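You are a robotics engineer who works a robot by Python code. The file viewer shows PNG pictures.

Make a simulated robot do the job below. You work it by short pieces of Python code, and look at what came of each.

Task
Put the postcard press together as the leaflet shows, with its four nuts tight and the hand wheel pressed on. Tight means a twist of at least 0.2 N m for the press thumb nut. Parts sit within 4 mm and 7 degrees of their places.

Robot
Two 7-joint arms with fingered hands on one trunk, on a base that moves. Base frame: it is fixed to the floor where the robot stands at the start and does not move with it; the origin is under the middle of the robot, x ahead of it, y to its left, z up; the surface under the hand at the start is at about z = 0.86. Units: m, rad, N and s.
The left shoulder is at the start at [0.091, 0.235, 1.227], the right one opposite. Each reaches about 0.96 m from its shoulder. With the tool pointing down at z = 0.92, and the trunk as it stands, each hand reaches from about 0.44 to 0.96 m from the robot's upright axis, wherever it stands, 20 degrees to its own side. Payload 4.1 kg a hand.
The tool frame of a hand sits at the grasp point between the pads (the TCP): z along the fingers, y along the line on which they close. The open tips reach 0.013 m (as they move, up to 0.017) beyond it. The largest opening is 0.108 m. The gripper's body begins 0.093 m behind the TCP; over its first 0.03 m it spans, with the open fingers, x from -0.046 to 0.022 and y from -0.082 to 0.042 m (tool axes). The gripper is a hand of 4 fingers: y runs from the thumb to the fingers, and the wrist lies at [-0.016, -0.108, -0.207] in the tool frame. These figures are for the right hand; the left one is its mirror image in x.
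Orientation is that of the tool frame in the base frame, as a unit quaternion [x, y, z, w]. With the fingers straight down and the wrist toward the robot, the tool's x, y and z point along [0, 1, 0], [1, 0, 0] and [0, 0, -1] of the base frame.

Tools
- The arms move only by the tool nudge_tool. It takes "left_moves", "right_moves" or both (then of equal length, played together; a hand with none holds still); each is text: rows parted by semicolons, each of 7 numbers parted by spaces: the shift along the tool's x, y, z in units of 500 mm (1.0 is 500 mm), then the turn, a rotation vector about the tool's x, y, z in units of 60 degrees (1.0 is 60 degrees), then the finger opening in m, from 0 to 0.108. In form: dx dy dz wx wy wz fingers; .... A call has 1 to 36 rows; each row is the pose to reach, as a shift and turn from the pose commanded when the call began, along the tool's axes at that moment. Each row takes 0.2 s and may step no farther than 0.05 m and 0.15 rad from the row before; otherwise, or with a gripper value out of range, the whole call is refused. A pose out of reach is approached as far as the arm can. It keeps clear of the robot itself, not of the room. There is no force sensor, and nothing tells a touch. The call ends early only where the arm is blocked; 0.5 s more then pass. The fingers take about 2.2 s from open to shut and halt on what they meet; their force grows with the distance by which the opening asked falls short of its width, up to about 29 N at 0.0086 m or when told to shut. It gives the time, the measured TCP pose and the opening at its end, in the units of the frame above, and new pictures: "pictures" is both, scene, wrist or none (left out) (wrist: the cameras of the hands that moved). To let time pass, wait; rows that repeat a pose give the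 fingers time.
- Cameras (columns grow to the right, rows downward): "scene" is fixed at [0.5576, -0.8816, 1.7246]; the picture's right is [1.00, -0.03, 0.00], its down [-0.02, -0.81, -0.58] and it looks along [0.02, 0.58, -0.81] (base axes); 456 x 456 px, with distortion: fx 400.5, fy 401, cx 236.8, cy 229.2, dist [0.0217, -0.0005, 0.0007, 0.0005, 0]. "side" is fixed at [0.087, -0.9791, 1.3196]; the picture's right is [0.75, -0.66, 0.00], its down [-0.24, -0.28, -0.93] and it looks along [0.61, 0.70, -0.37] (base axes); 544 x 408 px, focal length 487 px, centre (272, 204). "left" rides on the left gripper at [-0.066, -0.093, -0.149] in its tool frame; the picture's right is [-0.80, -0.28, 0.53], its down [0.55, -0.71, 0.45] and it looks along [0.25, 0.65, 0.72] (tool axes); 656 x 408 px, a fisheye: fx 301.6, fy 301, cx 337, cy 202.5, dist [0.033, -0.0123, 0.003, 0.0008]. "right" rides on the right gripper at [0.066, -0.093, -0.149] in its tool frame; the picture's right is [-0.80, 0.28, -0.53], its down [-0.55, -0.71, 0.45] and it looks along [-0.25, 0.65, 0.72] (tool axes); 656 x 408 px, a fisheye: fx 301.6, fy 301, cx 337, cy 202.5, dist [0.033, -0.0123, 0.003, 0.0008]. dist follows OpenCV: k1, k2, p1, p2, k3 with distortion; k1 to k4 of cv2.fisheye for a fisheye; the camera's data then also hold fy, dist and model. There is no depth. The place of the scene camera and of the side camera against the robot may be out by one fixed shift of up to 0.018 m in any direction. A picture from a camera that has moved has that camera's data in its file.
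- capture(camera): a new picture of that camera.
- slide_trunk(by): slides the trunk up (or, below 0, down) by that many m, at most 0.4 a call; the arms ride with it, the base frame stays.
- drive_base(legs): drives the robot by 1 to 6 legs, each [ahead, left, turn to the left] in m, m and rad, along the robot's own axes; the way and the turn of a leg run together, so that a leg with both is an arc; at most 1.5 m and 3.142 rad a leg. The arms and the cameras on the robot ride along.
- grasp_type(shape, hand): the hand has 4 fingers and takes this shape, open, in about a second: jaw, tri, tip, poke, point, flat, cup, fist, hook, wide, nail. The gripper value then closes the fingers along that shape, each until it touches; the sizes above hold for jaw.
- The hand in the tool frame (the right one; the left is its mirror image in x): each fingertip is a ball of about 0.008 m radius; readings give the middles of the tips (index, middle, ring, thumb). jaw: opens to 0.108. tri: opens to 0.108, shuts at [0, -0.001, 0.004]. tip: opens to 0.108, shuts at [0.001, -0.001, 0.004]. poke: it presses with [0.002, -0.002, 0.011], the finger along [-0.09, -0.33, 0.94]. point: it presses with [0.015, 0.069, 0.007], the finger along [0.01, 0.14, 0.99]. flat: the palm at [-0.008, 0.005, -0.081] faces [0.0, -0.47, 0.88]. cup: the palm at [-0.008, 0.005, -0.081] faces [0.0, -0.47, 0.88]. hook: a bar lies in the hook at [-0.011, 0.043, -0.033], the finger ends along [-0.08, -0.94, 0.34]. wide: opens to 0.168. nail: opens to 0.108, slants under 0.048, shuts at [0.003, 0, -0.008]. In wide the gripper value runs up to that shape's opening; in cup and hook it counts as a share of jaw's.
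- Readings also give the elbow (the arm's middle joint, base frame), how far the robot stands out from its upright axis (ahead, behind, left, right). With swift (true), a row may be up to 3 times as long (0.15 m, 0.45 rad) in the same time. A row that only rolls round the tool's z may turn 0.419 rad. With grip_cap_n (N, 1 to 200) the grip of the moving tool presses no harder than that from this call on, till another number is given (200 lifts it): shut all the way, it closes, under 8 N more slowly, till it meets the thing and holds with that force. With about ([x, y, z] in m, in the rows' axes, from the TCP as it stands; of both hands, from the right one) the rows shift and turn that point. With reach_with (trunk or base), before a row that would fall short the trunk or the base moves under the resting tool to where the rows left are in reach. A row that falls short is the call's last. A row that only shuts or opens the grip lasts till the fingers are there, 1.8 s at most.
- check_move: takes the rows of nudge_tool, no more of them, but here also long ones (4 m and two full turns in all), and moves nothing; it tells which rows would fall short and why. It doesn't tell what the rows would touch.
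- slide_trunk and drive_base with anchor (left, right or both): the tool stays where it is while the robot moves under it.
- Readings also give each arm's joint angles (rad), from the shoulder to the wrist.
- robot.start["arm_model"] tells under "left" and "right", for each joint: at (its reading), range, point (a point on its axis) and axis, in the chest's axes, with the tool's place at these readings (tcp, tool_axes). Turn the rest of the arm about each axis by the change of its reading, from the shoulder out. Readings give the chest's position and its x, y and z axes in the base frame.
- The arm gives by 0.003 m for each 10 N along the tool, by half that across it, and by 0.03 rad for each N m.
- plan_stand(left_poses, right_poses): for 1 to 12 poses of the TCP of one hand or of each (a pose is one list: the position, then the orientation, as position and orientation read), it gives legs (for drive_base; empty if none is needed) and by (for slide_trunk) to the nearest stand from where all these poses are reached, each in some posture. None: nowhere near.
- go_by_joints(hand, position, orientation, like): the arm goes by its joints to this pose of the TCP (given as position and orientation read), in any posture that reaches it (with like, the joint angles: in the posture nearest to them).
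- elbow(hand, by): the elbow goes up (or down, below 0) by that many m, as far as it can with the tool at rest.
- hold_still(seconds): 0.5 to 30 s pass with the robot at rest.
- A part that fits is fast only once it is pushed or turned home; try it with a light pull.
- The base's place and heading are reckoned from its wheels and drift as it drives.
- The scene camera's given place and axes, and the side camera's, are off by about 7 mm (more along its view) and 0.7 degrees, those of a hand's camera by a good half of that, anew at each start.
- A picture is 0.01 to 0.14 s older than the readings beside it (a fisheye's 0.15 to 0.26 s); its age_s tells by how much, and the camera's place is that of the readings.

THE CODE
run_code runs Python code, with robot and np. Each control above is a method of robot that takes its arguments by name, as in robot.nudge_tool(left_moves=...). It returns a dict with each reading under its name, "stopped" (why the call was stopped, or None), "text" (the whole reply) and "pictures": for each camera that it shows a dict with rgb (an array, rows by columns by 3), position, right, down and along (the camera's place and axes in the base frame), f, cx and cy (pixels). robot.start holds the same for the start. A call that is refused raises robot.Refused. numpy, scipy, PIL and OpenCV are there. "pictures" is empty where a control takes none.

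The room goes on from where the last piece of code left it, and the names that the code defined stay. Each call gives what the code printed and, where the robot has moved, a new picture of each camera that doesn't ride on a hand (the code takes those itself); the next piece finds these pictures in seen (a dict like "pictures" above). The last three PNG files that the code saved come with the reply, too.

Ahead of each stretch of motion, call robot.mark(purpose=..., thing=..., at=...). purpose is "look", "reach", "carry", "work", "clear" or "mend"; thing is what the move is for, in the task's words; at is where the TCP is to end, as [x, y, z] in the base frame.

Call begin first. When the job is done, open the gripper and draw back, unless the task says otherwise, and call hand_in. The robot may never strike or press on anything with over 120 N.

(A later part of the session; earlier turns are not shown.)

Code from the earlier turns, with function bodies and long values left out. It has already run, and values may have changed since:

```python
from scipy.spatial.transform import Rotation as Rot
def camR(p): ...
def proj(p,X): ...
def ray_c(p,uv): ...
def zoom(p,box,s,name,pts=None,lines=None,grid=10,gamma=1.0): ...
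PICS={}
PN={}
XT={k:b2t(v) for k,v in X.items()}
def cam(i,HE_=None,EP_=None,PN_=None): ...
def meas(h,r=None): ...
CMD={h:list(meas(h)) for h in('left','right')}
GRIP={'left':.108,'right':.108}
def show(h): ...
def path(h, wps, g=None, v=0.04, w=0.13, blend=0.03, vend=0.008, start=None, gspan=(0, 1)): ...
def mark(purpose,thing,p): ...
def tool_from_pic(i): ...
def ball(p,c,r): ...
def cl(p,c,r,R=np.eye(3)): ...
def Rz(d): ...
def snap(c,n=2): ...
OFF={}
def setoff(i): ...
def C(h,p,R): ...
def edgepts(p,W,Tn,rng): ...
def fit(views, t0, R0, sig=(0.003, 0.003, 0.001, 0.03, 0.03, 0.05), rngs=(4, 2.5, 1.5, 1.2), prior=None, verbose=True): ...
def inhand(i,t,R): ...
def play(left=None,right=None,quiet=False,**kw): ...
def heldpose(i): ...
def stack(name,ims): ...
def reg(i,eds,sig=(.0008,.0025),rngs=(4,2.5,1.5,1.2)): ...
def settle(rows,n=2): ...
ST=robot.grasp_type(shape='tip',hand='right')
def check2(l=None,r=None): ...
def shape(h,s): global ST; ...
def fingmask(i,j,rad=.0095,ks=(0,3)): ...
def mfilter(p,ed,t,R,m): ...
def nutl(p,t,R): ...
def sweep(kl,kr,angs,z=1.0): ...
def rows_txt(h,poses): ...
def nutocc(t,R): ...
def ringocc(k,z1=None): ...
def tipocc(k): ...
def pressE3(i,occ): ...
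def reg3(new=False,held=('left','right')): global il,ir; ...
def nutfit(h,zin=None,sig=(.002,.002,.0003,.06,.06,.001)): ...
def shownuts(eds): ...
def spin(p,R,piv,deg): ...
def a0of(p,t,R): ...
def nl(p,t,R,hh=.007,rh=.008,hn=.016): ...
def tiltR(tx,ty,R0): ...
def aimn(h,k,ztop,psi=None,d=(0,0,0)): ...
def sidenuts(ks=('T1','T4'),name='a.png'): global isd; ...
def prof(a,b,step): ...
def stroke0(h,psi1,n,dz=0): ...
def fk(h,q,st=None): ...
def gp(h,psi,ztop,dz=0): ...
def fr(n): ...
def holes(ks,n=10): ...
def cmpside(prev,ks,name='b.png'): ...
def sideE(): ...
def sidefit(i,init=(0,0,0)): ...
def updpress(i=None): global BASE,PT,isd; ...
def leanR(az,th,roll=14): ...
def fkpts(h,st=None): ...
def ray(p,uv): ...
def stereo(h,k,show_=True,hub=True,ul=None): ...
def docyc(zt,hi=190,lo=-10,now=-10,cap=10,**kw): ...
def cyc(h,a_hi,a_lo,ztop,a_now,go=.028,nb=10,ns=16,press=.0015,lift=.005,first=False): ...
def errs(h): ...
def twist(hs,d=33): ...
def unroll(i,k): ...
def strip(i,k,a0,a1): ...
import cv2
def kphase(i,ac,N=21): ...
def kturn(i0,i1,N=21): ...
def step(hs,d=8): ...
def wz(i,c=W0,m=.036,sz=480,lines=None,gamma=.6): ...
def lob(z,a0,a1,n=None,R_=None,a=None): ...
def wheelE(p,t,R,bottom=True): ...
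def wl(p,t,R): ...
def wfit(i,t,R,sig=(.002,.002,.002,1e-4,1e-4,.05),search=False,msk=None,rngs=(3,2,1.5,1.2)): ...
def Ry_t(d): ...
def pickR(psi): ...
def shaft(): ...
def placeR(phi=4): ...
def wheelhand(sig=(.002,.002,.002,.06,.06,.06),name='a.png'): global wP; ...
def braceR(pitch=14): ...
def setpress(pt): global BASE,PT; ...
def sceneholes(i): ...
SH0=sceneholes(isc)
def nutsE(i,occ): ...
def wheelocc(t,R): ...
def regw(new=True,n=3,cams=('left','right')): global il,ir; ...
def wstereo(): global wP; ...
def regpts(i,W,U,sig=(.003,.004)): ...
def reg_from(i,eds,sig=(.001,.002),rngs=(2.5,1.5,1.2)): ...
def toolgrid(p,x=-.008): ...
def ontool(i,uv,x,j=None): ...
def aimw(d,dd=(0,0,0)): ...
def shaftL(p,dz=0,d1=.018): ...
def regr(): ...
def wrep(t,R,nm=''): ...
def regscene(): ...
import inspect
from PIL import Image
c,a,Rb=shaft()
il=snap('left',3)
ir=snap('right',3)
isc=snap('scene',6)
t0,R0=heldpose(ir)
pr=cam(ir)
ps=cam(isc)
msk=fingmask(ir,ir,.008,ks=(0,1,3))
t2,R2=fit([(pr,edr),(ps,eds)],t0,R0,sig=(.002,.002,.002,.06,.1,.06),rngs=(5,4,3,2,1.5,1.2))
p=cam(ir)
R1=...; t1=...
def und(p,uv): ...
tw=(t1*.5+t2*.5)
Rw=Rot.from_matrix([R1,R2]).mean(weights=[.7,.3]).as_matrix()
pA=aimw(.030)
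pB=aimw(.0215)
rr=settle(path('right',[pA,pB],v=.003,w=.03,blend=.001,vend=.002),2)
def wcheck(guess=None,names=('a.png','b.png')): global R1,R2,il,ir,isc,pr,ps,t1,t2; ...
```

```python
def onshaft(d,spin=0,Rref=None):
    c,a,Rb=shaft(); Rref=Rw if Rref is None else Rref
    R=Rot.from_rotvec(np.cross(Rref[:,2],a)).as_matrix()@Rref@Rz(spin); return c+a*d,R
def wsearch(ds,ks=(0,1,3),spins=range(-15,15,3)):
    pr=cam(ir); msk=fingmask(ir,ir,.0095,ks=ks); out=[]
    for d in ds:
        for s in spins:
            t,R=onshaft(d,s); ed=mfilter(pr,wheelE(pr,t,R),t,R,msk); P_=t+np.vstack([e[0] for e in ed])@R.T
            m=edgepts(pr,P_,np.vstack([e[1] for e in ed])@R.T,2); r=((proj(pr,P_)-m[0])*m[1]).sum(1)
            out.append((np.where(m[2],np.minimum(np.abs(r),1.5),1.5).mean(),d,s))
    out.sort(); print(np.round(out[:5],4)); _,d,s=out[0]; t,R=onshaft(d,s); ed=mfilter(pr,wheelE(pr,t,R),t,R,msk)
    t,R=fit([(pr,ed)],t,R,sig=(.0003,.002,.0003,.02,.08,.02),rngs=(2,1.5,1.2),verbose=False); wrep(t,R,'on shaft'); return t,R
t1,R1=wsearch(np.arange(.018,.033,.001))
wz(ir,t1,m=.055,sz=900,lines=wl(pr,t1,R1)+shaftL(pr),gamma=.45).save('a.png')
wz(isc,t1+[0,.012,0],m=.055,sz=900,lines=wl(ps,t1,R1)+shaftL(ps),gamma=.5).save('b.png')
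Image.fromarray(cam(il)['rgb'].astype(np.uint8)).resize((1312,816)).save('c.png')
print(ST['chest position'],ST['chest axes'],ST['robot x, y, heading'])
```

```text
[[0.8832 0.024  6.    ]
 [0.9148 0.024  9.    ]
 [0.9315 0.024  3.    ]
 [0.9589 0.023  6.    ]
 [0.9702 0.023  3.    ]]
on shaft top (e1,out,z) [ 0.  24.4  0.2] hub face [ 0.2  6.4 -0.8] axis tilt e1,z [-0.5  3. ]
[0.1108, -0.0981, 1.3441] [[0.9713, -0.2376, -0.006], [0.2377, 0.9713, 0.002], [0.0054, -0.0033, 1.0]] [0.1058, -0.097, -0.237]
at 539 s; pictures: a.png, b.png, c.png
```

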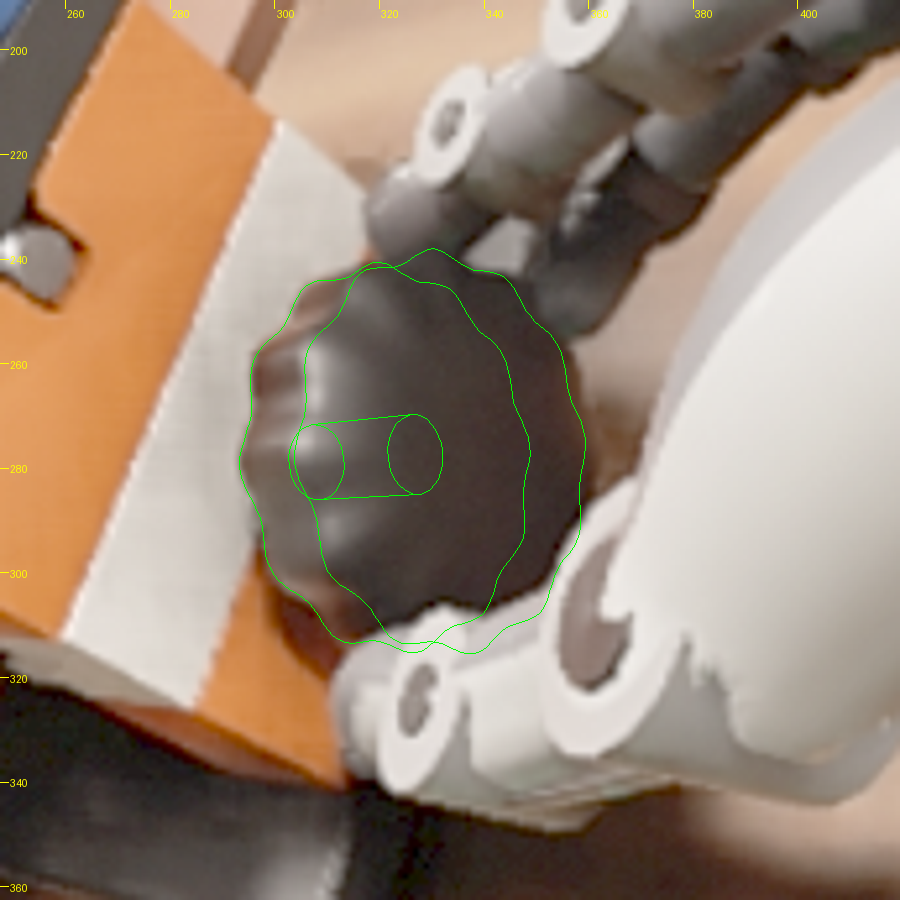

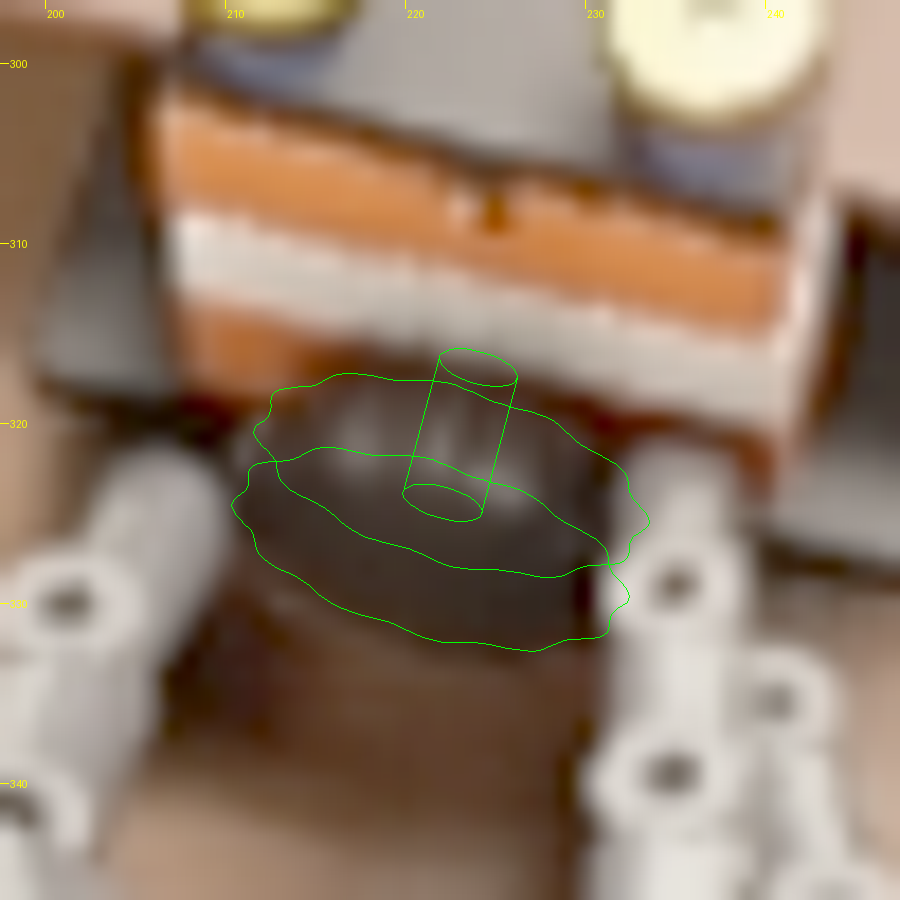

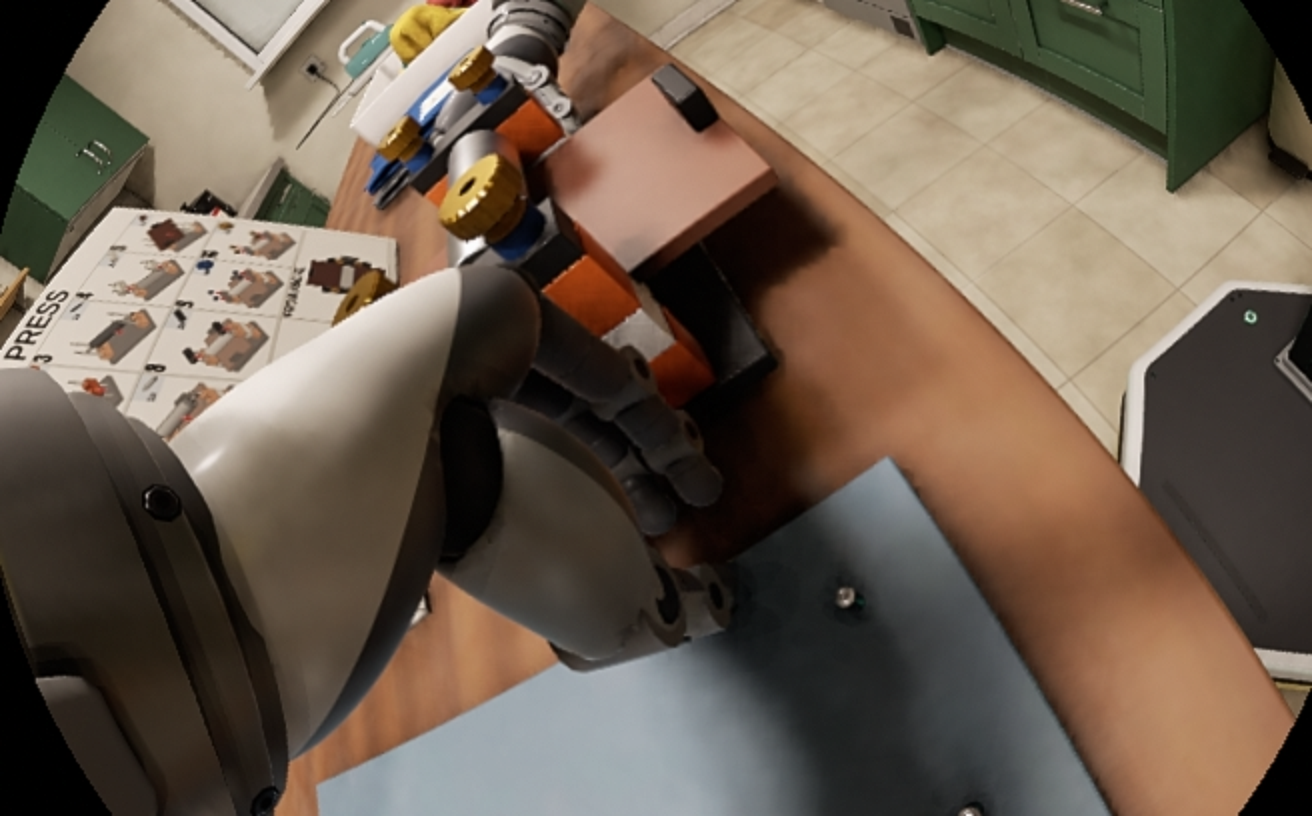

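```python
OFF['right']=(np.array([.0003,.0011,.0033]),np.eye(3))
c,a,Rb=shaft(); RP=Rz(-14)@placeR(4); fdir=np.array([-.09,-.33,.94]); BALL=np.array([.002,-.002,.011])-.008*fdir
print('finger dir',RP@fdir,'z',RP[:,2])
def aimp(d,dz=.002): return C('right',c+a*(d+.008)+[0,0,dz]-RP@BALL,RP)
p0,Rc=CMD['right']
rel=[(p0+a*.002,Rc,.0),(p0+a*.003,Rc,.07),(p0+a*.003,Rc,.07)]
pW=aimp(.046)
GRIP_=GRIP['right']; GRIP['right']=.07
back=path('right',[(p0+a*.018,None),pW],g=.08,v=.012,w=.08,blend=.006,start=(p0+a*.003,Rc)); GRIP['right']=GRIP_
print(len(back)); ok=check2(None,rel+back+path('right',[aimp(.008)],start=pW,v=.012))
print(ok)
```

```text
finger dir [-0.1207  0.9037 -0.4115] z [ 0.2244  0.9    -0.3737]
6
every row is in reach
True
at 539 s; pictures: scene, side
```

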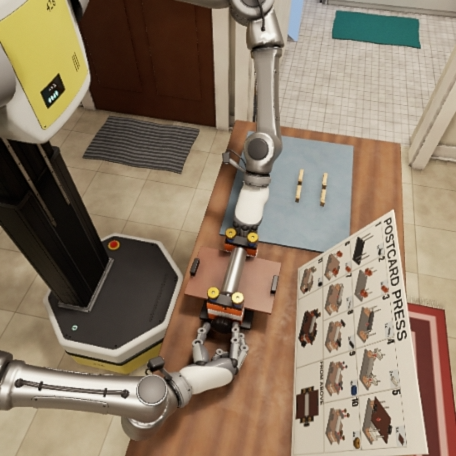

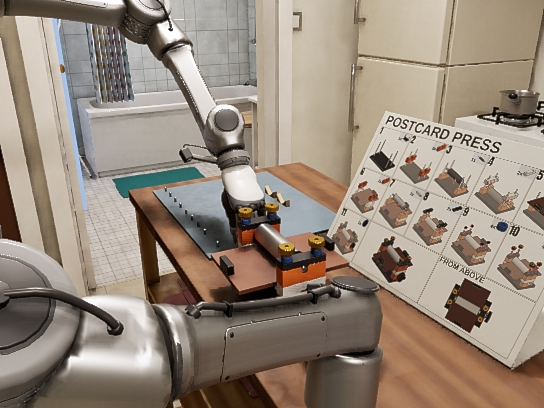

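```python
mark('clear','hand wheel',pW[0]-OFF['right'][0])
play(right=[(p0+a*.003,Rc,.0),(p0+a*.003,Rc,.07)]); print(ST['right_fingertips'])
if ST['right_width']>.058:
    play(right=path('right',[(p0+a*.018,None),pW],g=.08,v=.012,w=.08,blend=.006))
    mark('reach','hand wheel',aimp(.0244)[0]-OFF['right'][0])
    shape('right','poke'); show('right'); print(ST['right_fingertips'],errs('right'),errs('left'),ST['left_fingertips'])
il=snap('left',2); ir=snap('right',3); isc=snap('scene',6)
Image.fromarray(cam(ir)['rgb'].astype(np.uint8)).resize((1312,816)).save('a.png')
wz(isc,c+a*.04,m=.09,sz=900,gamma=.7).save('b.png')
print('press',((sceneholes(isc)-SH0)*1000).round(1).tolist())
```

```text
right p [-0.0067 -0.1166  0.8998] psi 1.2 zax [-0.0426  0.9464 -0.3201] err mm [1.1 0.6 2.1] deg [ 0.03 -0.02  0.05] w 0.0694 q [ 0.14  0.97 -0.4   1.45  2.41 -0.75 -0.22] stop None
[[0.0089, 0.0425, 0.005], [-0.0091, 0.0424, 0.003], [-0.0262, -0.0069, -0.0604], [-0.0052, -0.0422, 0.0032]]
right p [-0.012  -0.1437  0.8969] psi -15.4 zax [ 0.2198  0.8998 -0.377 ] err mm [-0.1  2.1  0.3] deg [-0.15  0.24  0.19] w 0.0814 q [-0.    1.07 -0.41  1.66  2.4  -0.34 -0.12] stop None
right p [-0.0119 -0.1436  0.8968] psi -15.3 zax [ 0.2182  0.9012 -0.3744] err mm [-0.   2.2  0.2] deg [-0.01  0.14  0.34] w 0.0 q [-0.    1.06 -0.4   1.66  2.4  -0.35 -0.13] stop None
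[[0.0019, 0.0058, 0.0051], [-0.0101, -0.0014, -0.0389], [-0.028, -0.0071, -0.055], [0.0062, -0.0024, -0.0407]] (array([ 0.9, -0.6,  2. ]), np.float64(0.34)) (array([-2.6, -0.1, -0.8]), np.float64(0.03)) [[-0.0094, 0.0172, 0.0045], [0.0102, 0.0173, 0.0033], [0.0267, 0.019, 0.0005], [0.0005, -0.0178, 0.0036]]
press [[0.1, -0.2], [-0.2, 0.4], [-0.1, -0.1], [-0.3, -0.3]]
at 543 s; pictures: scene, side, a.png, b.png
```

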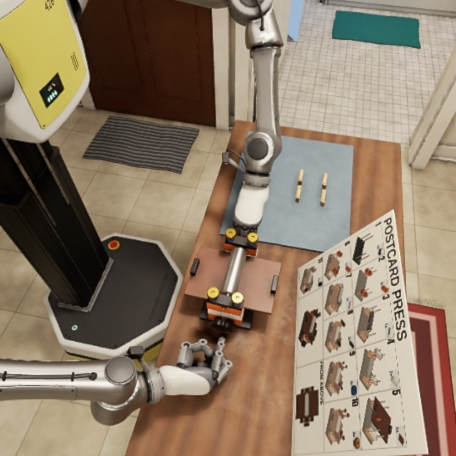

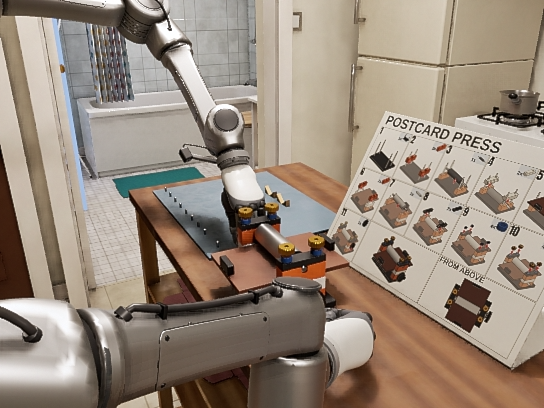

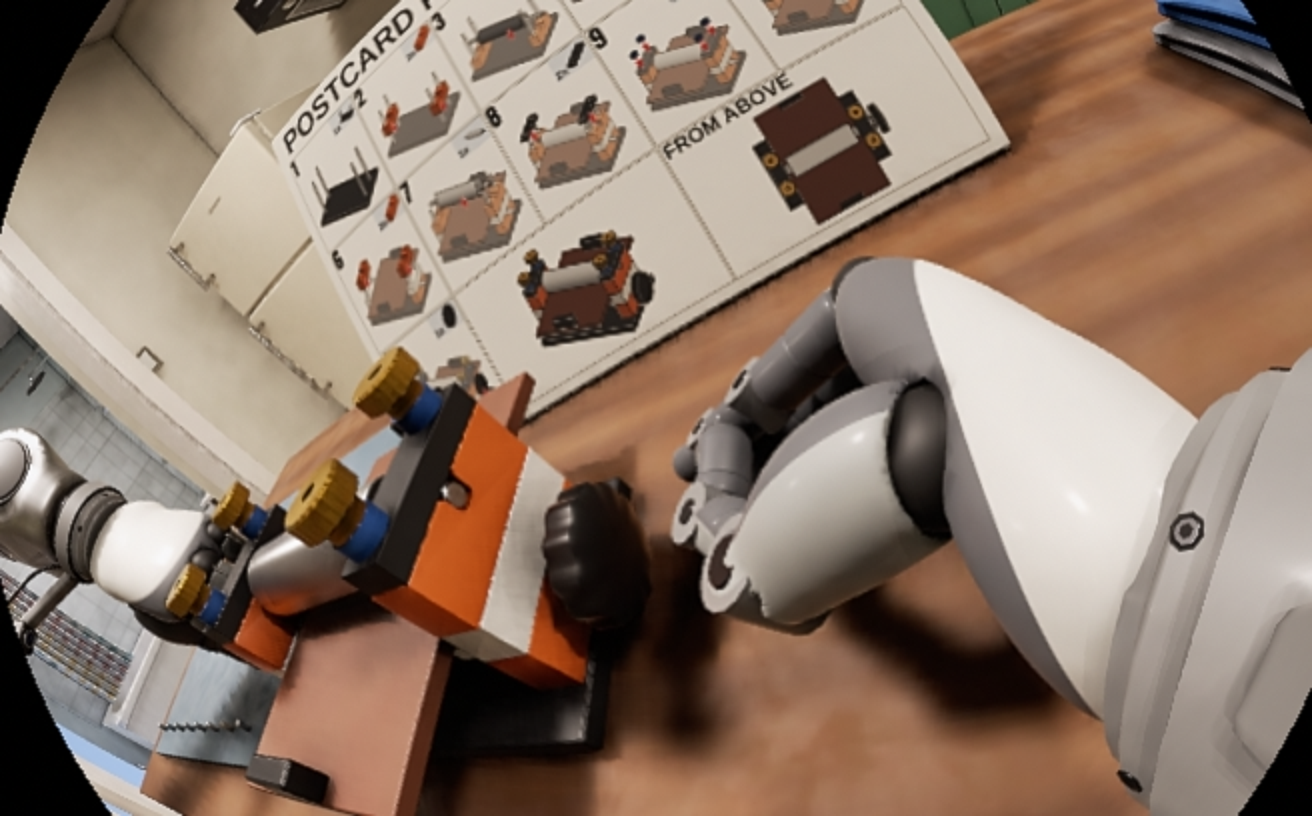

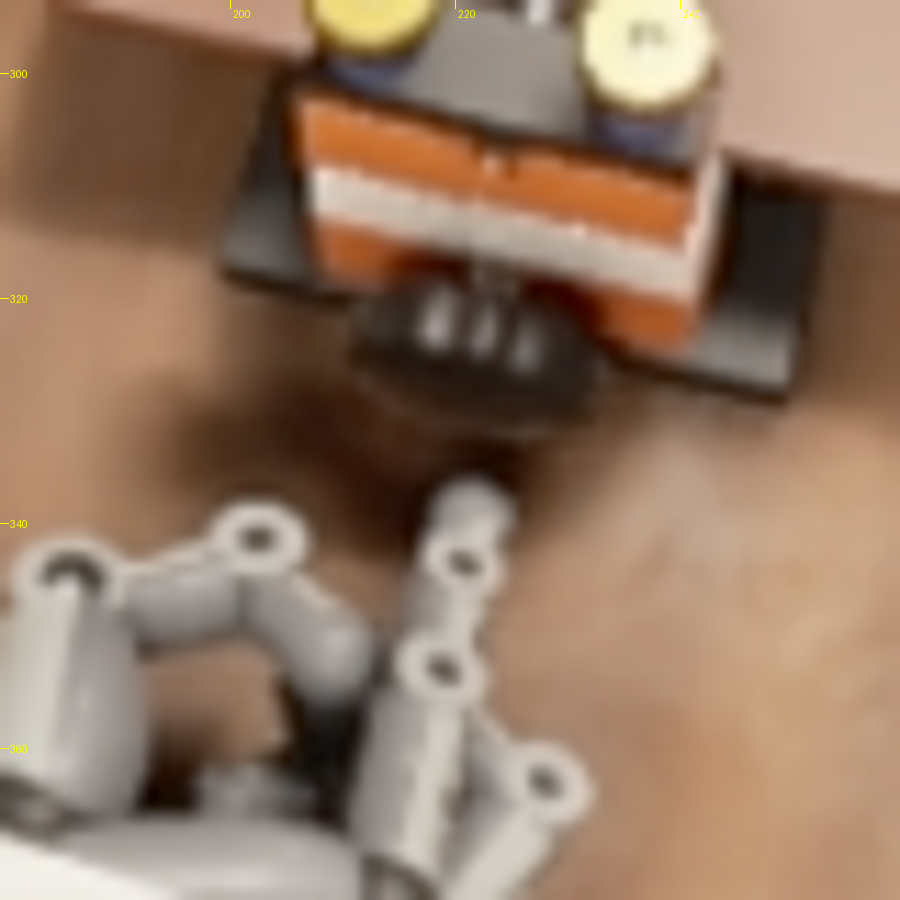

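```python
def regw(d):
    PN.pop(ir,None); occ=[wheelocc(*onshaft(d))]; e=pressE3(ir,occ)+nutsE(ir,occ); reg(ir,e,sig=(.0015,.003),rngs=(6,4,2.5,1.5,1.2)); setoff(ir); return e
regw(.024); regscene(); pr=cam(ir); ps=cam(isc)
t1,R1=wsearch(np.arange(.018,.030,.001)); IRW0=ir; ISW0=isc
wz(ir,t1,m=.055,sz=900,lines=wl(pr,t1,R1)+shaftL(pr),gamma=.45).save('a.png')
wz(isc,t1+[0,.012,0],m=.055,sz=900,lines=wl(ps,t1,R1)+shaftL(ps),gamma=.5).save('b.png')
tp,tR=tool_from_pic(ir); b=tp+tR@np.array(ST['right_fingertips'][0]); print('ball',((b-c)@Rb[:,0],(b-c)@a,b[2]-c[2]))
P_,A_=fkpts('right'); print(P_.round(3))
```

```text
reg ri127 [ 2.99  2.72 -0.08  6.06 -3.74  2.53] [-0.8, -0.7, -1.6, -1.6, 1.55, -0.2, -0.15, -0.1, -0.1, -1.4, 0.5, 0.8, 0.7, 0.15, -0.4, 0.2, -0.8, 0.1, -0.05, 0.2, 0.2, 0.0, 0.0, -0.25, 0.4, -0.1, 1.0, -0.15, 0.95, -0.1, 0.2, 0.1, 0.25, 0.05, 0.65, -0.45, -0.05, -0.1, 0.25, 0.9, 0.55]
ri127 true [-0.0139 -0.1465  0.8937] cmd-true mm [2.  0.7 2.9] deg(tool) [-0.11 -0.32 -0.01]
reg sc15 [ 0.57  1.46  3.37  0.01  0.   -0.01] [-0.1, -0.1, -0.1, 1.1, 0.35, 0.2, -0.8, 0.4, 0.0, 0.0, 0.8, 0.35]
[[ 1.0228  0.026  12.    ]
 [ 1.0268  0.024  -6.    ]
 [ 1.0335  0.026   9.    ]
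 [ 1.0354  0.025  -9.    ]
 [ 1.0424  0.025  -6.    ]]
on shaft top (e1,out,z) [-0.1 25.9 -0. ] hub face [0.1 7.9 0.2] axis tilt e1,z [-0.4 -0.8]
ball (np.float64(0.003458928527043923), np.float64(0.05365738158425137), np.float64(0.0006718383431326691))
[[-0.48   0.052  1.343]
 [-0.48  -0.022  1.343]
 [-0.481 -0.122  1.288]
 [-0.455 -0.351  1.147]
 [-0.356 -0.35   1.099]
 [-0.165 -0.309  0.969]
 [-0.124 -0.278  0.951]
 [-0.013 -0.145  0.899]]
at 543 s; pictures: a.png, b.png
```

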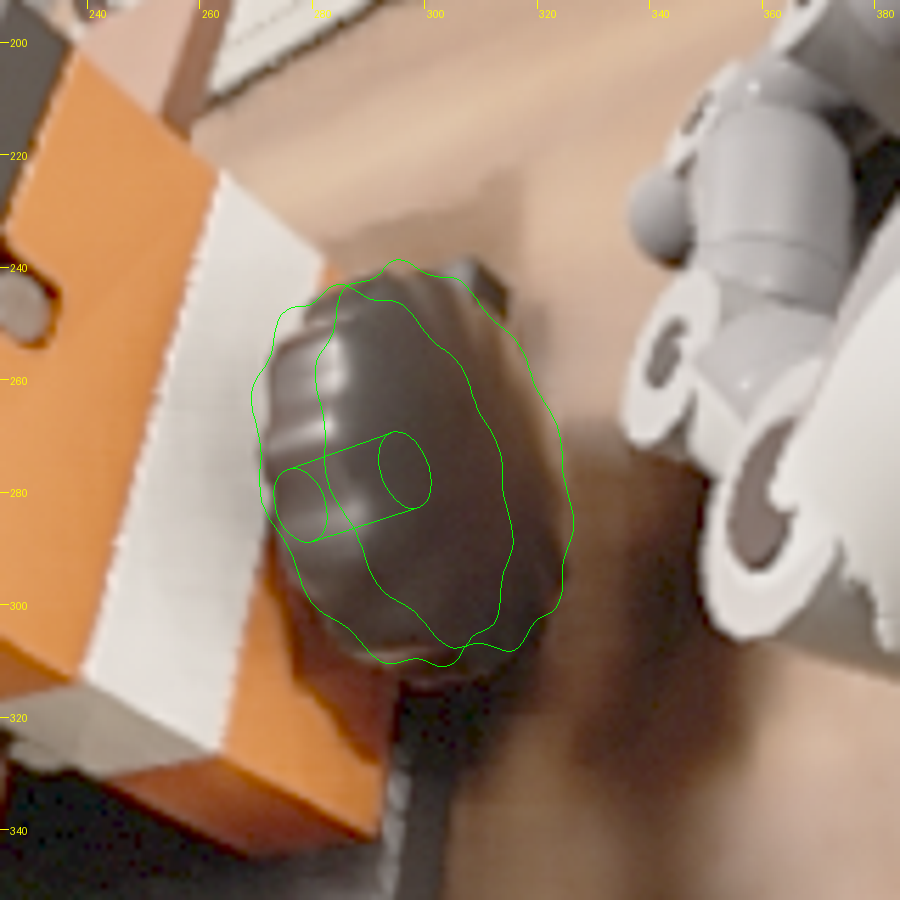

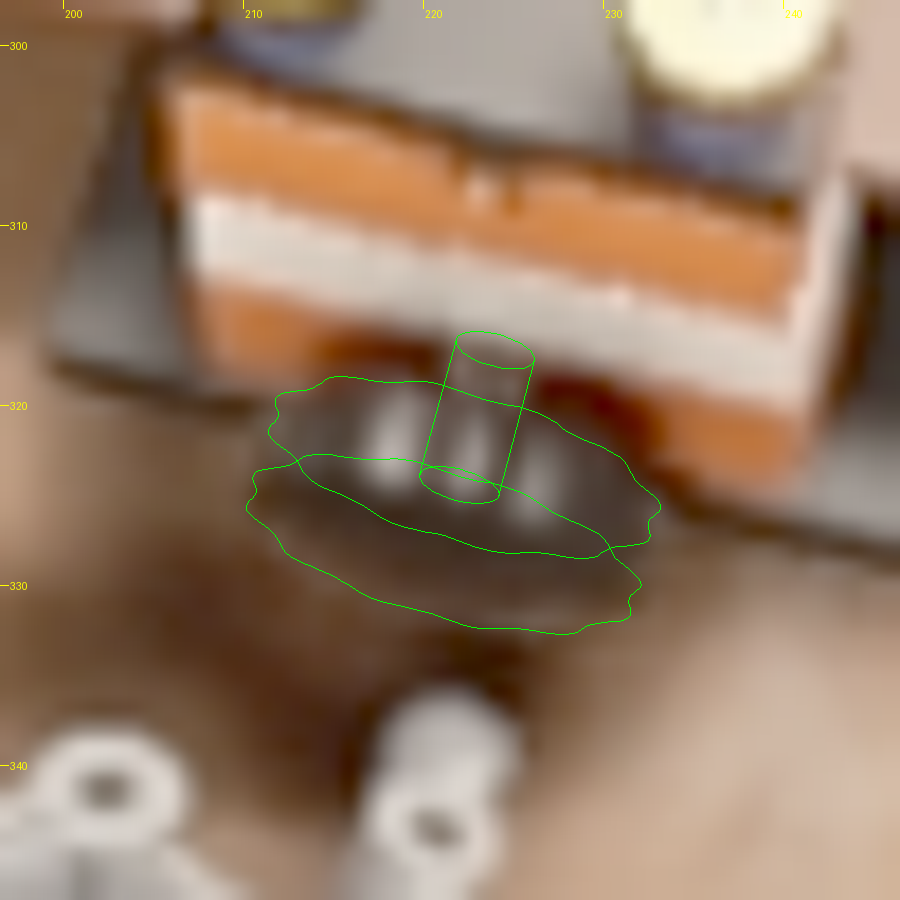

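```python
BALL=np.array([.0019,.0045,.0051])
pa=aimp(.029); pb=aimp(.0135,dz=.001)
rr=path('right',[pa],v=.012,vend=.004)+settle(path('right',[pb],start=pa,v=.003,vend=.002),3); print(len(rr))
mark('work','hand wheel',pb[0]-OFF['right'][0])
OFFU=OFF['right']
play(right=rr); show('left')
print(errs('left'),errs('right'),ST['right_fingertips'],ST['left_fingertips'])
il=snap('left',2); ir=snap('right',3); isc=snap('scene',6)
print('press',((sceneholes(isc)-SH0)*1000).round(1).tolist())
regw(.021); regscene(); pr=cam(ir); ps=cam(isc); OFF['right']=OFFU
tp,tR=tool_from_pic(ir); b=tp+tR@np.array(ST['right_fingertips'][0]); print('ball',(np.array([(b-c)@Rb[:,0],(b-c)@a,b[2]-c[2]])*1000).round(1))
t1,R1=wsearch(np.arange(.016,.028,.001))
wz(ir,t1,m=.055,sz=900,lines=wl(pr,t1,R1)+shaftL(pr),gamma=.45).save('a.png')
wz(isc,t1+[0,.012,0],m=.055,sz=900,lines=wl(ps,t1,R1)+shaftL(ps),gamma=.5).save('b.png')
```

```text
11
right p [-0.0129 -0.1222  0.8986] psi -16.0 zax [ 0.2291  0.8934 -0.3864] err mm [ 0.3 -8.3  1.7] deg [-0.45  0.11 -0.29] w 0.0 q [ 0.02  1.09 -0.5   1.74  2.37 -0.22 -0.08] stop None
!!! OFF right clock: 545.8
left_position: [0.6103, -0.2896, 0.8864]
left_orientation: [0.992, -0.127, -0.001, 0.001]
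left_width: 0.0198
left_shape: jaw
left_fingertips: [[-0.0094, 0.0172, 0.0045], [0.0084, 0.0174, 0.0037], [0.0267, 0.019, 0.0005], [0.0005, -0.0178, 0.0036]]
left_joint angles: [1.433, 0.466, -2.11
left p [-0.013   0.145   0.8864] psi -91.3 zax [-0.0018 -0.0022 -1.    ] err mm [-2.2 -0.3  0.9] deg [-0.28  0.11  0.03] w 0.0198 q [ 1.43  0.47 -2.11  1.44 -0.37  0.21  1.72] stop None
(array([-2.2,  0.4, -0.9]), np.float64(0.03)) (array([-1.3,  2.5, -8. ]), np.float64(-0.29)) [[0.0033, -0.0003, 0.0023], [-0.0104, -0.0029, -0.0507], [-0.0265, -0.0081, -0.0593], [0.0059, -0.0049, -0.0433]] [[-0.0094, 0.0172, 0.0045], [0.0084, 0.0174, 0.0037], [0.0267, 0.019, 0.0005], [0.0005, -0.0178, 0.0036]]
press [[0.1, -0.2], [-0.2, 0.4], [-0.1, -0.0], [-0.3, -0.3]]
reg ri128 [ 2.88  3.01  1.02  4.1  -3.61  2.97] [-0.2, -0.3, -1.35, -1.1, 1.3, -0.1, -0.1, -0.75, 0.1, -1.0, -1.1, 0.85, 0.55, 0.45, -0.1, -0.3, 0.3, -0.8, 0.2, 0.05, 0.1, 0.0, 0.0, -0.1, -0.25, 0.25, -0.2, 0.8, -0.6, -0.6, 0.1, -0.7, 0.15, 0.4, 1.6, 0.2, -0.3, 0.0, -0.9, 1.5, 0.5]
ri128 true [-0.0144 -0.1235  0.8949] cmd-true mm [1.2 9.6 2. ] deg(tool) [ 0.57  0.02 -0.28]
reg sc16 [ 0.51  1.5   3.88  0.01  0.   -0.01] [-0.1, -0.1, -0.1, 1.0, 0.4, 0.2, -0.65, -1.05, 0.0, 0.0, 0.7, 0.3]
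ball [-3.9 31.3  4.6]
[[  0.7435   0.019   -9.    ]
 [  0.7751   0.019  -12.    ]
 [  0.8463   0.019   -6.    ]
 [  0.878    0.019  -15.    ]
 [  0.8881   0.02    -6.    ]]
on shaft top (e1,out,z) [-0.  19.4  0. ] hub face [ 0.2  1.4 -0.1] axis tilt e1,z [-0.8  0.3]
at 546 s; pictures: scene, side, a.png, b.png
```

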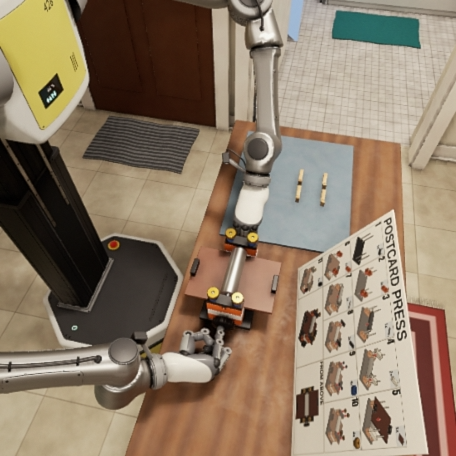

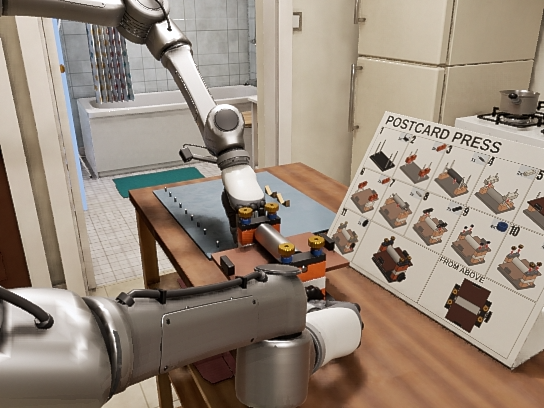

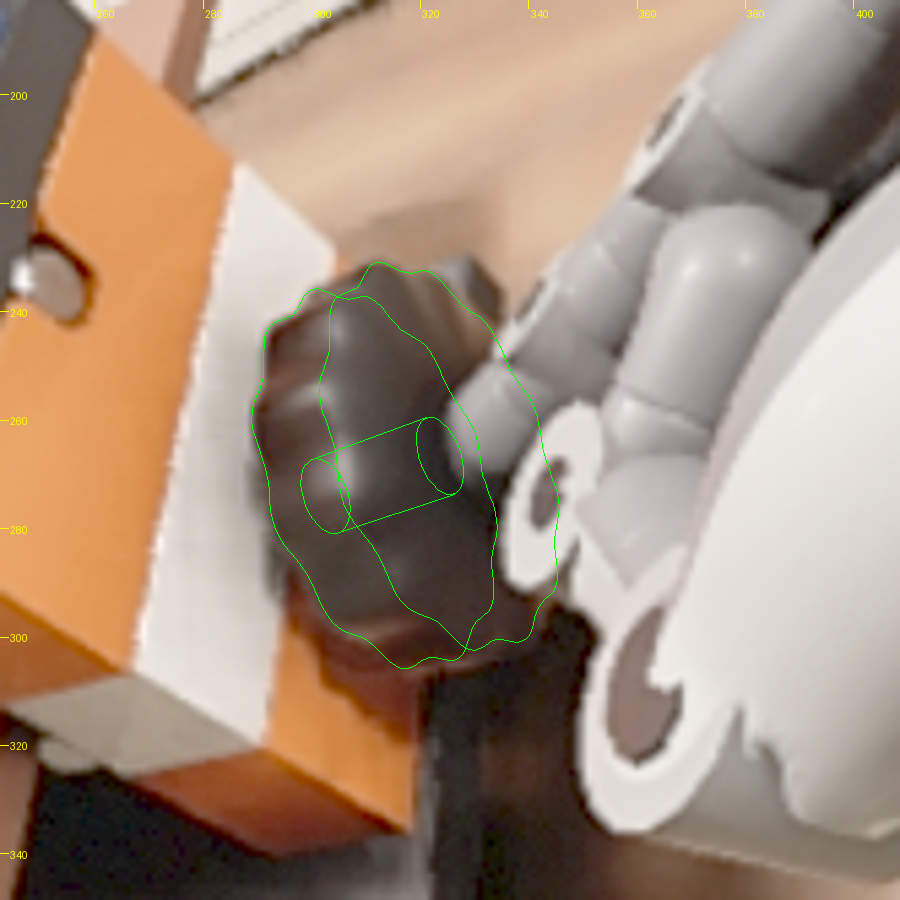

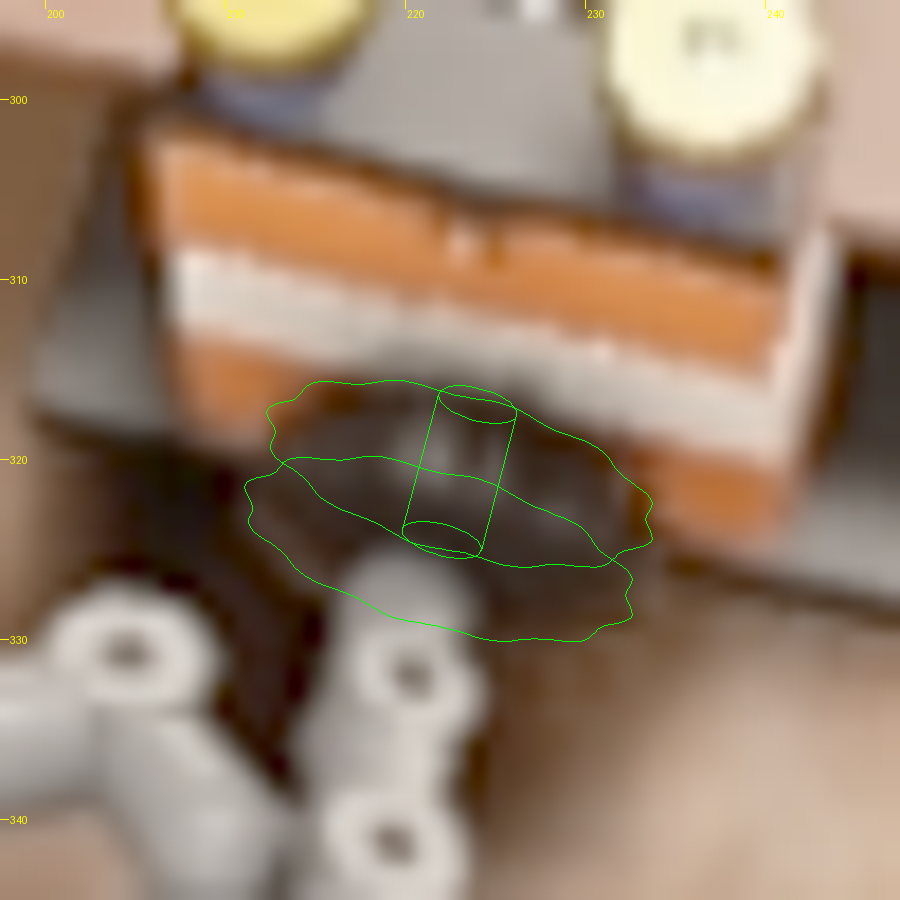

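```python
wz(ir,t1,m=.04,sz=900,lines=[ball(pr,b,.008),cl(pr,t1,.002,R1)],gamma=.45).save('a.png')
# rectify leaflet top view using the four nuts
pL=cam('ri125'); uv=np.array([[738,338],[815,485],[372,686],[300,540]])/9+[410,0]-0.5
def nrm(p,uv):
    d=ray_c(p,np.array(uv,float)); return d[:,:2]/d[:,2:]
print([XT[k][:2] for k in('T1','T2','T3','T4')])
hx=np.linalg.norm(XT['T3'][:2]-XT['T4'][:2])/2; hy=np.linalg.norm((XT['T1']+XT['T2']-XT['T3']-XT['T4'])[:2])/4; print(hx,hy)
dst=np.array([[hy,-hx],[hy,hx],[-hy,hx],[-hy,-hx]])*1000
Hm=cv2.getPerspectiveTransform(dst.astype(np.float32),nrm(pL,uv).astype(np.float32))
S=4; X,Y=np.meshgrid(np.arange(-120*S,130*S)/S,np.arange(-120*S,120*S)/S); q=np.stack([X,Y,np.ones_like(X)],-1).reshape(-1,3)@Hm.T
d=q/q[:,2:]; Pw=pL['position']+d@camR(pL).T; u=proj(pL,Pw).reshape(X.shape+(2,)).astype(np.float32)
im=cv2.remap(pL['rgb'].astype(np.float32),u[...,0],u[...,1],cv2.INTER_CUBIC); im8=np.clip(im,0,255).astype(np.uint8).copy()
for xx in(hy*1000+11,hy*1000+11+9.4,hy*1000+11+19.4): cv2.line(im8,(int((xx+120)*S),300),(int((xx+120)*S),360),(0,255,0),1)
Image.fromarray(im8).save('b.png')
g=im.mean(2); prof=g[(120-20)*S:(120-12)*S].mean(0)/2+g[(120+12)*S:(120+20)*S].mean(0)/2
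print([(round(x-hy*1000-11),int(prof[int((x+120)*S)])) for x in np.arange(86,116,1.)])
prof=g[(120-3)*S:(120+3)*S].mean(0); print([(round(x-hy*1000-11),int(prof[int((x+120)*S)])) for x in np.arange(86,116,1.)])
```

```text
[array([-0.0301,  0.0789]), array([0.0219, 0.0774]), array([-0.0345, -0.0773]), array([ 0.0175, -0.0788])]
0.025999999999999995 0.07811534334232455
[(-3, 43), (-2, 42), (-1, 46), (0, 57), (1, 74), (2, 98), (3, 123), (4, 142), (5, 147), (6, 136), (7, 112), (8, 86), (9, 61), (10, 42), (11, 29), (12, 23), (13, 21), (14, 20), (15, 21), (16, 23), (17, 27), (18, 34), (19, 43), (20, 56), (21, 74), (22, 98), (23, 127), (24, 154), (25, 175), (26, 187)]
[(-3, 40), (-2, 55), (-1, 74), (0, 89), (1, 96), (2, 92), (3, 81), (4, 70), (5, 65), (6, 66), (7, 68), (8, 67), (9, 59), (10, 47), (11, 35), (12, 27), (13, 23), (14, 22), (15, 24), (16, 27), (17, 30), (18, 33), (19, 34), (20, 35), (21, 42), (22, 61), (23, 90), (24, 125), (25, 156), (26, 179)]
at 546 s; pictures: a.png, b.png
```

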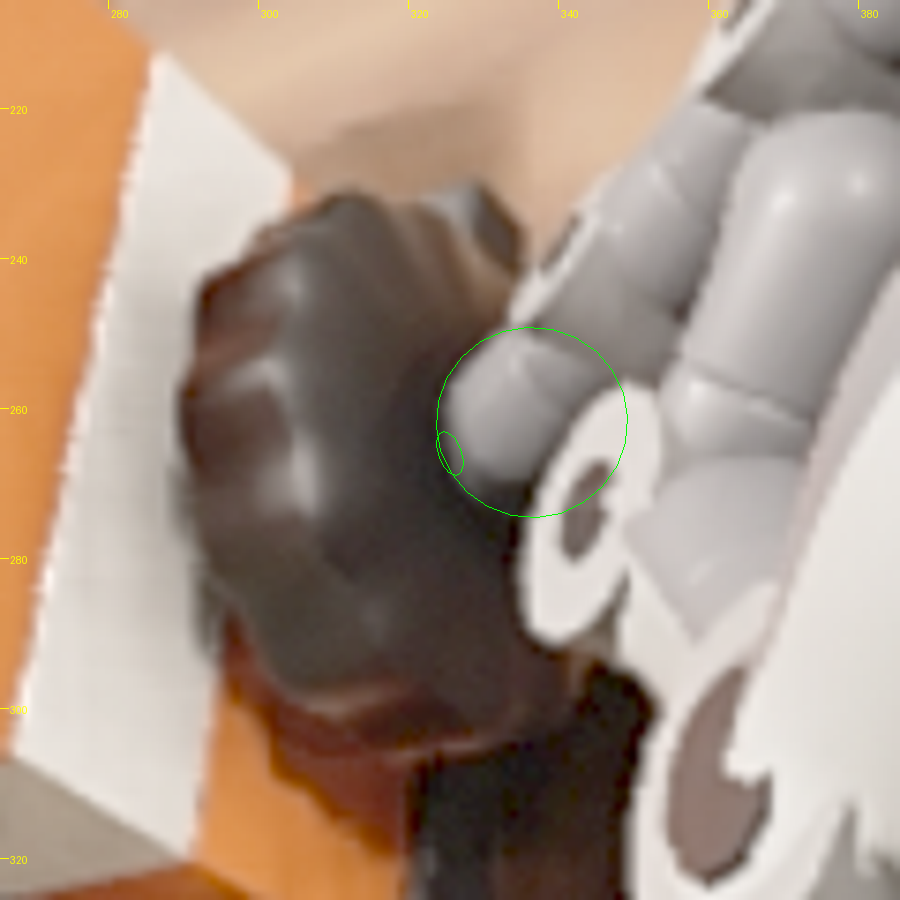

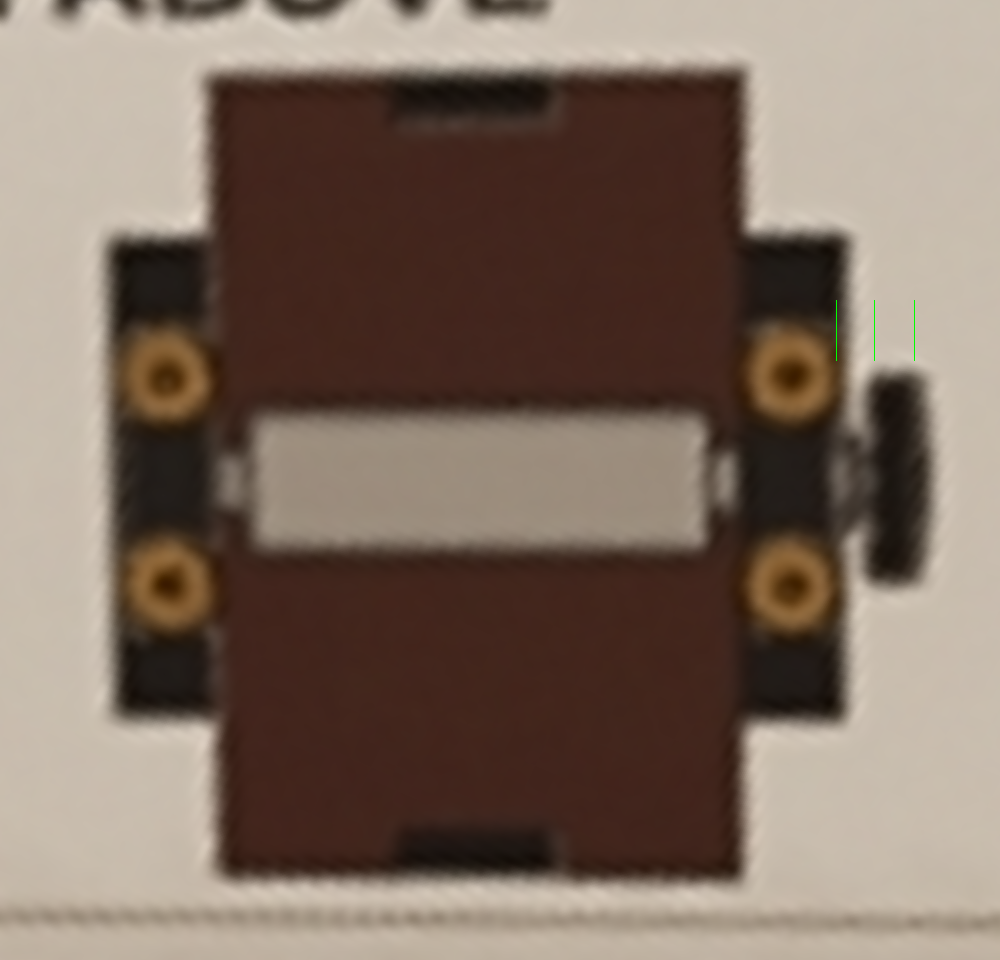

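```python
IRW1=ir; ISW1=isc; tW1=(t1,R1)
pc=(CMD['right'][0]-a*.005+[0,0,-.001],CMD['right'][1])
mark('work','hand wheel',meas('right')[0])
play(right=settle(path('right',[pc],v=.002,vend=.002),2),quiet=True); show('right'); show('left')
print(errs('left'),errs('right'),ST['right_fingertips'],ST['left_fingertips'])
il=snap('left',2); ir=snap('right',3); isc=snap('scene',6)
print('press',((sceneholes(isc)-SH0)*1000).round(1).tolist())
regw(.0195); regscene(); pr=cam(ir); ps=cam(isc); OFF['right']=OFFU
tp,tR=tool_from_pic(ir); b=tp+tR@np.array(ST['right_fingertips'][0]); print('ball',(np.array([(b-c)@Rb[:,0],(b-c)@a,b[2]-c[2]])*1000).round(1))
t1,R1=wsearch(np.arange(.015,.024,.001))
stack('a.png',[wz(IRW1,tW1[0],m=.05,sz=900,lines=wl(cam(IRW1),*tW1),gamma=.45),wz(ir,tW1[0],m=.05,sz=900,lines=wl(pr,*tW1),gamma=.45)])
stack('b.png',[wz(ISW1,tW1[0],m=.055,sz=900,gamma=.5),wz(isc,tW1[0],m=.055,sz=900,gamma=.5)])
```

```text
!!! OFF right clock: 547.1
left_position: [0.6101, -0.2895, 0.8863]
left_orientation: [0.992, -0.127, -0.001, 0.001]
left_width: 0.0206
left_shape: jaw
left_fingertips: [[-0.0094, 0.0172, 0.0045], [0.0104, 0.0173, 0.004], [0.0267, 0.019, 0.0005], [0.0005, -0.0178, 0.0036]]
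left_joint angles: [1.431, 0.468, -2.112
right p [-0.0126 -0.1219  0.8981] psi -16.4 zax [ 0.2345  0.8909 -0.3889] err mm [  0.4 -13.    2.2] deg [-0.6   0.16 -0.65] w 0.0 q [ 0.03  1.09 -0.5   1.74  2.37 -0.2  -0.08] stop None
left p [-0.0132  0.1451  0.8863] psi -91.3 zax [-0.0018 -0.0022 -1.    ] err mm [-2.4 -0.3  0.8] deg [-0.28  0.11  0.03] w 0.0206 q [ 1.43  0.47 -2.11  1.44 -0.37  0.21  1.71] stop None
(array([-2.4,  0.3, -0.8]), np.float64(0.03)) (array([ -2.5,   3.9, -12.4]), np.float64(-0.65)) [[0.0021, -0.0006, 0.0032], [-0.0102, -0.0044, -0.0501], [-0.0265, -0.0081, -0.0593], [0.0059, -0.0049, -0.0433]] [[-0.0094, 0.0172, 0.0045], [0.0104, 0.0173, 0.004], [0.0267, 0.019, 0.0005], [0.0005, -0.0178, 0.0036]]
press [[0.1, -0.1], [-0.2, 0.3], [-0.1, 0.0], [-0.3, -0.2]]
reg ri129 [ 2.8   2.4   1.73  4.81 -1.29  1.72] [-0.05, 0.0, -1.05, -0.65, 1.1, -0.2, -0.1, -1.2, 0.1, -1.0, -0.85, -0.8, 0.5, 0.45, -0.05, -0.3, 0.3, -0.6, 0.3, 0.1, 0.2, 0.1, -0.1, -0.1, -0.15, 0.15, 0.0, 0.3, -0.8, 0.5, -0.6, 0.15, -0.6, 0.25, 0.4, 0.9, 0.15, -0.55, 0.5, -1.3, 1.5, 1.0]
ri129 true [-0.0139 -0.1233  0.8945] cmd-true mm [ 0.8 14.3  1.4] deg(tool) [ 0.87  0.19 -0.14]
reg sc17 [ 0.6   1.46  3.47  0.01  0.01 -0.01] [-0.1, 0.0, -0.1, 1.1, 0.4, 0.2, -0.65, -1.2, -0.1, 0.05, 0.6, 0.5]
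ball [-3.6 30.6  2.7]
[[  0.8181   0.019  -12.    ]
 [  0.8416   0.02   -12.    ]
 [  0.8582   0.019   -9.    ]
 [  0.8584   0.02    -9.    ]
 [  0.8826   0.02   -15.    ]]
on shaft top (e1,out,z) [ 0.2 19.5  0.2] hub face [0.3 1.5 0.2] axis tilt e1,z [-0.4  0. ]
at 547 s; pictures: scene, side, a.png, b.png
```

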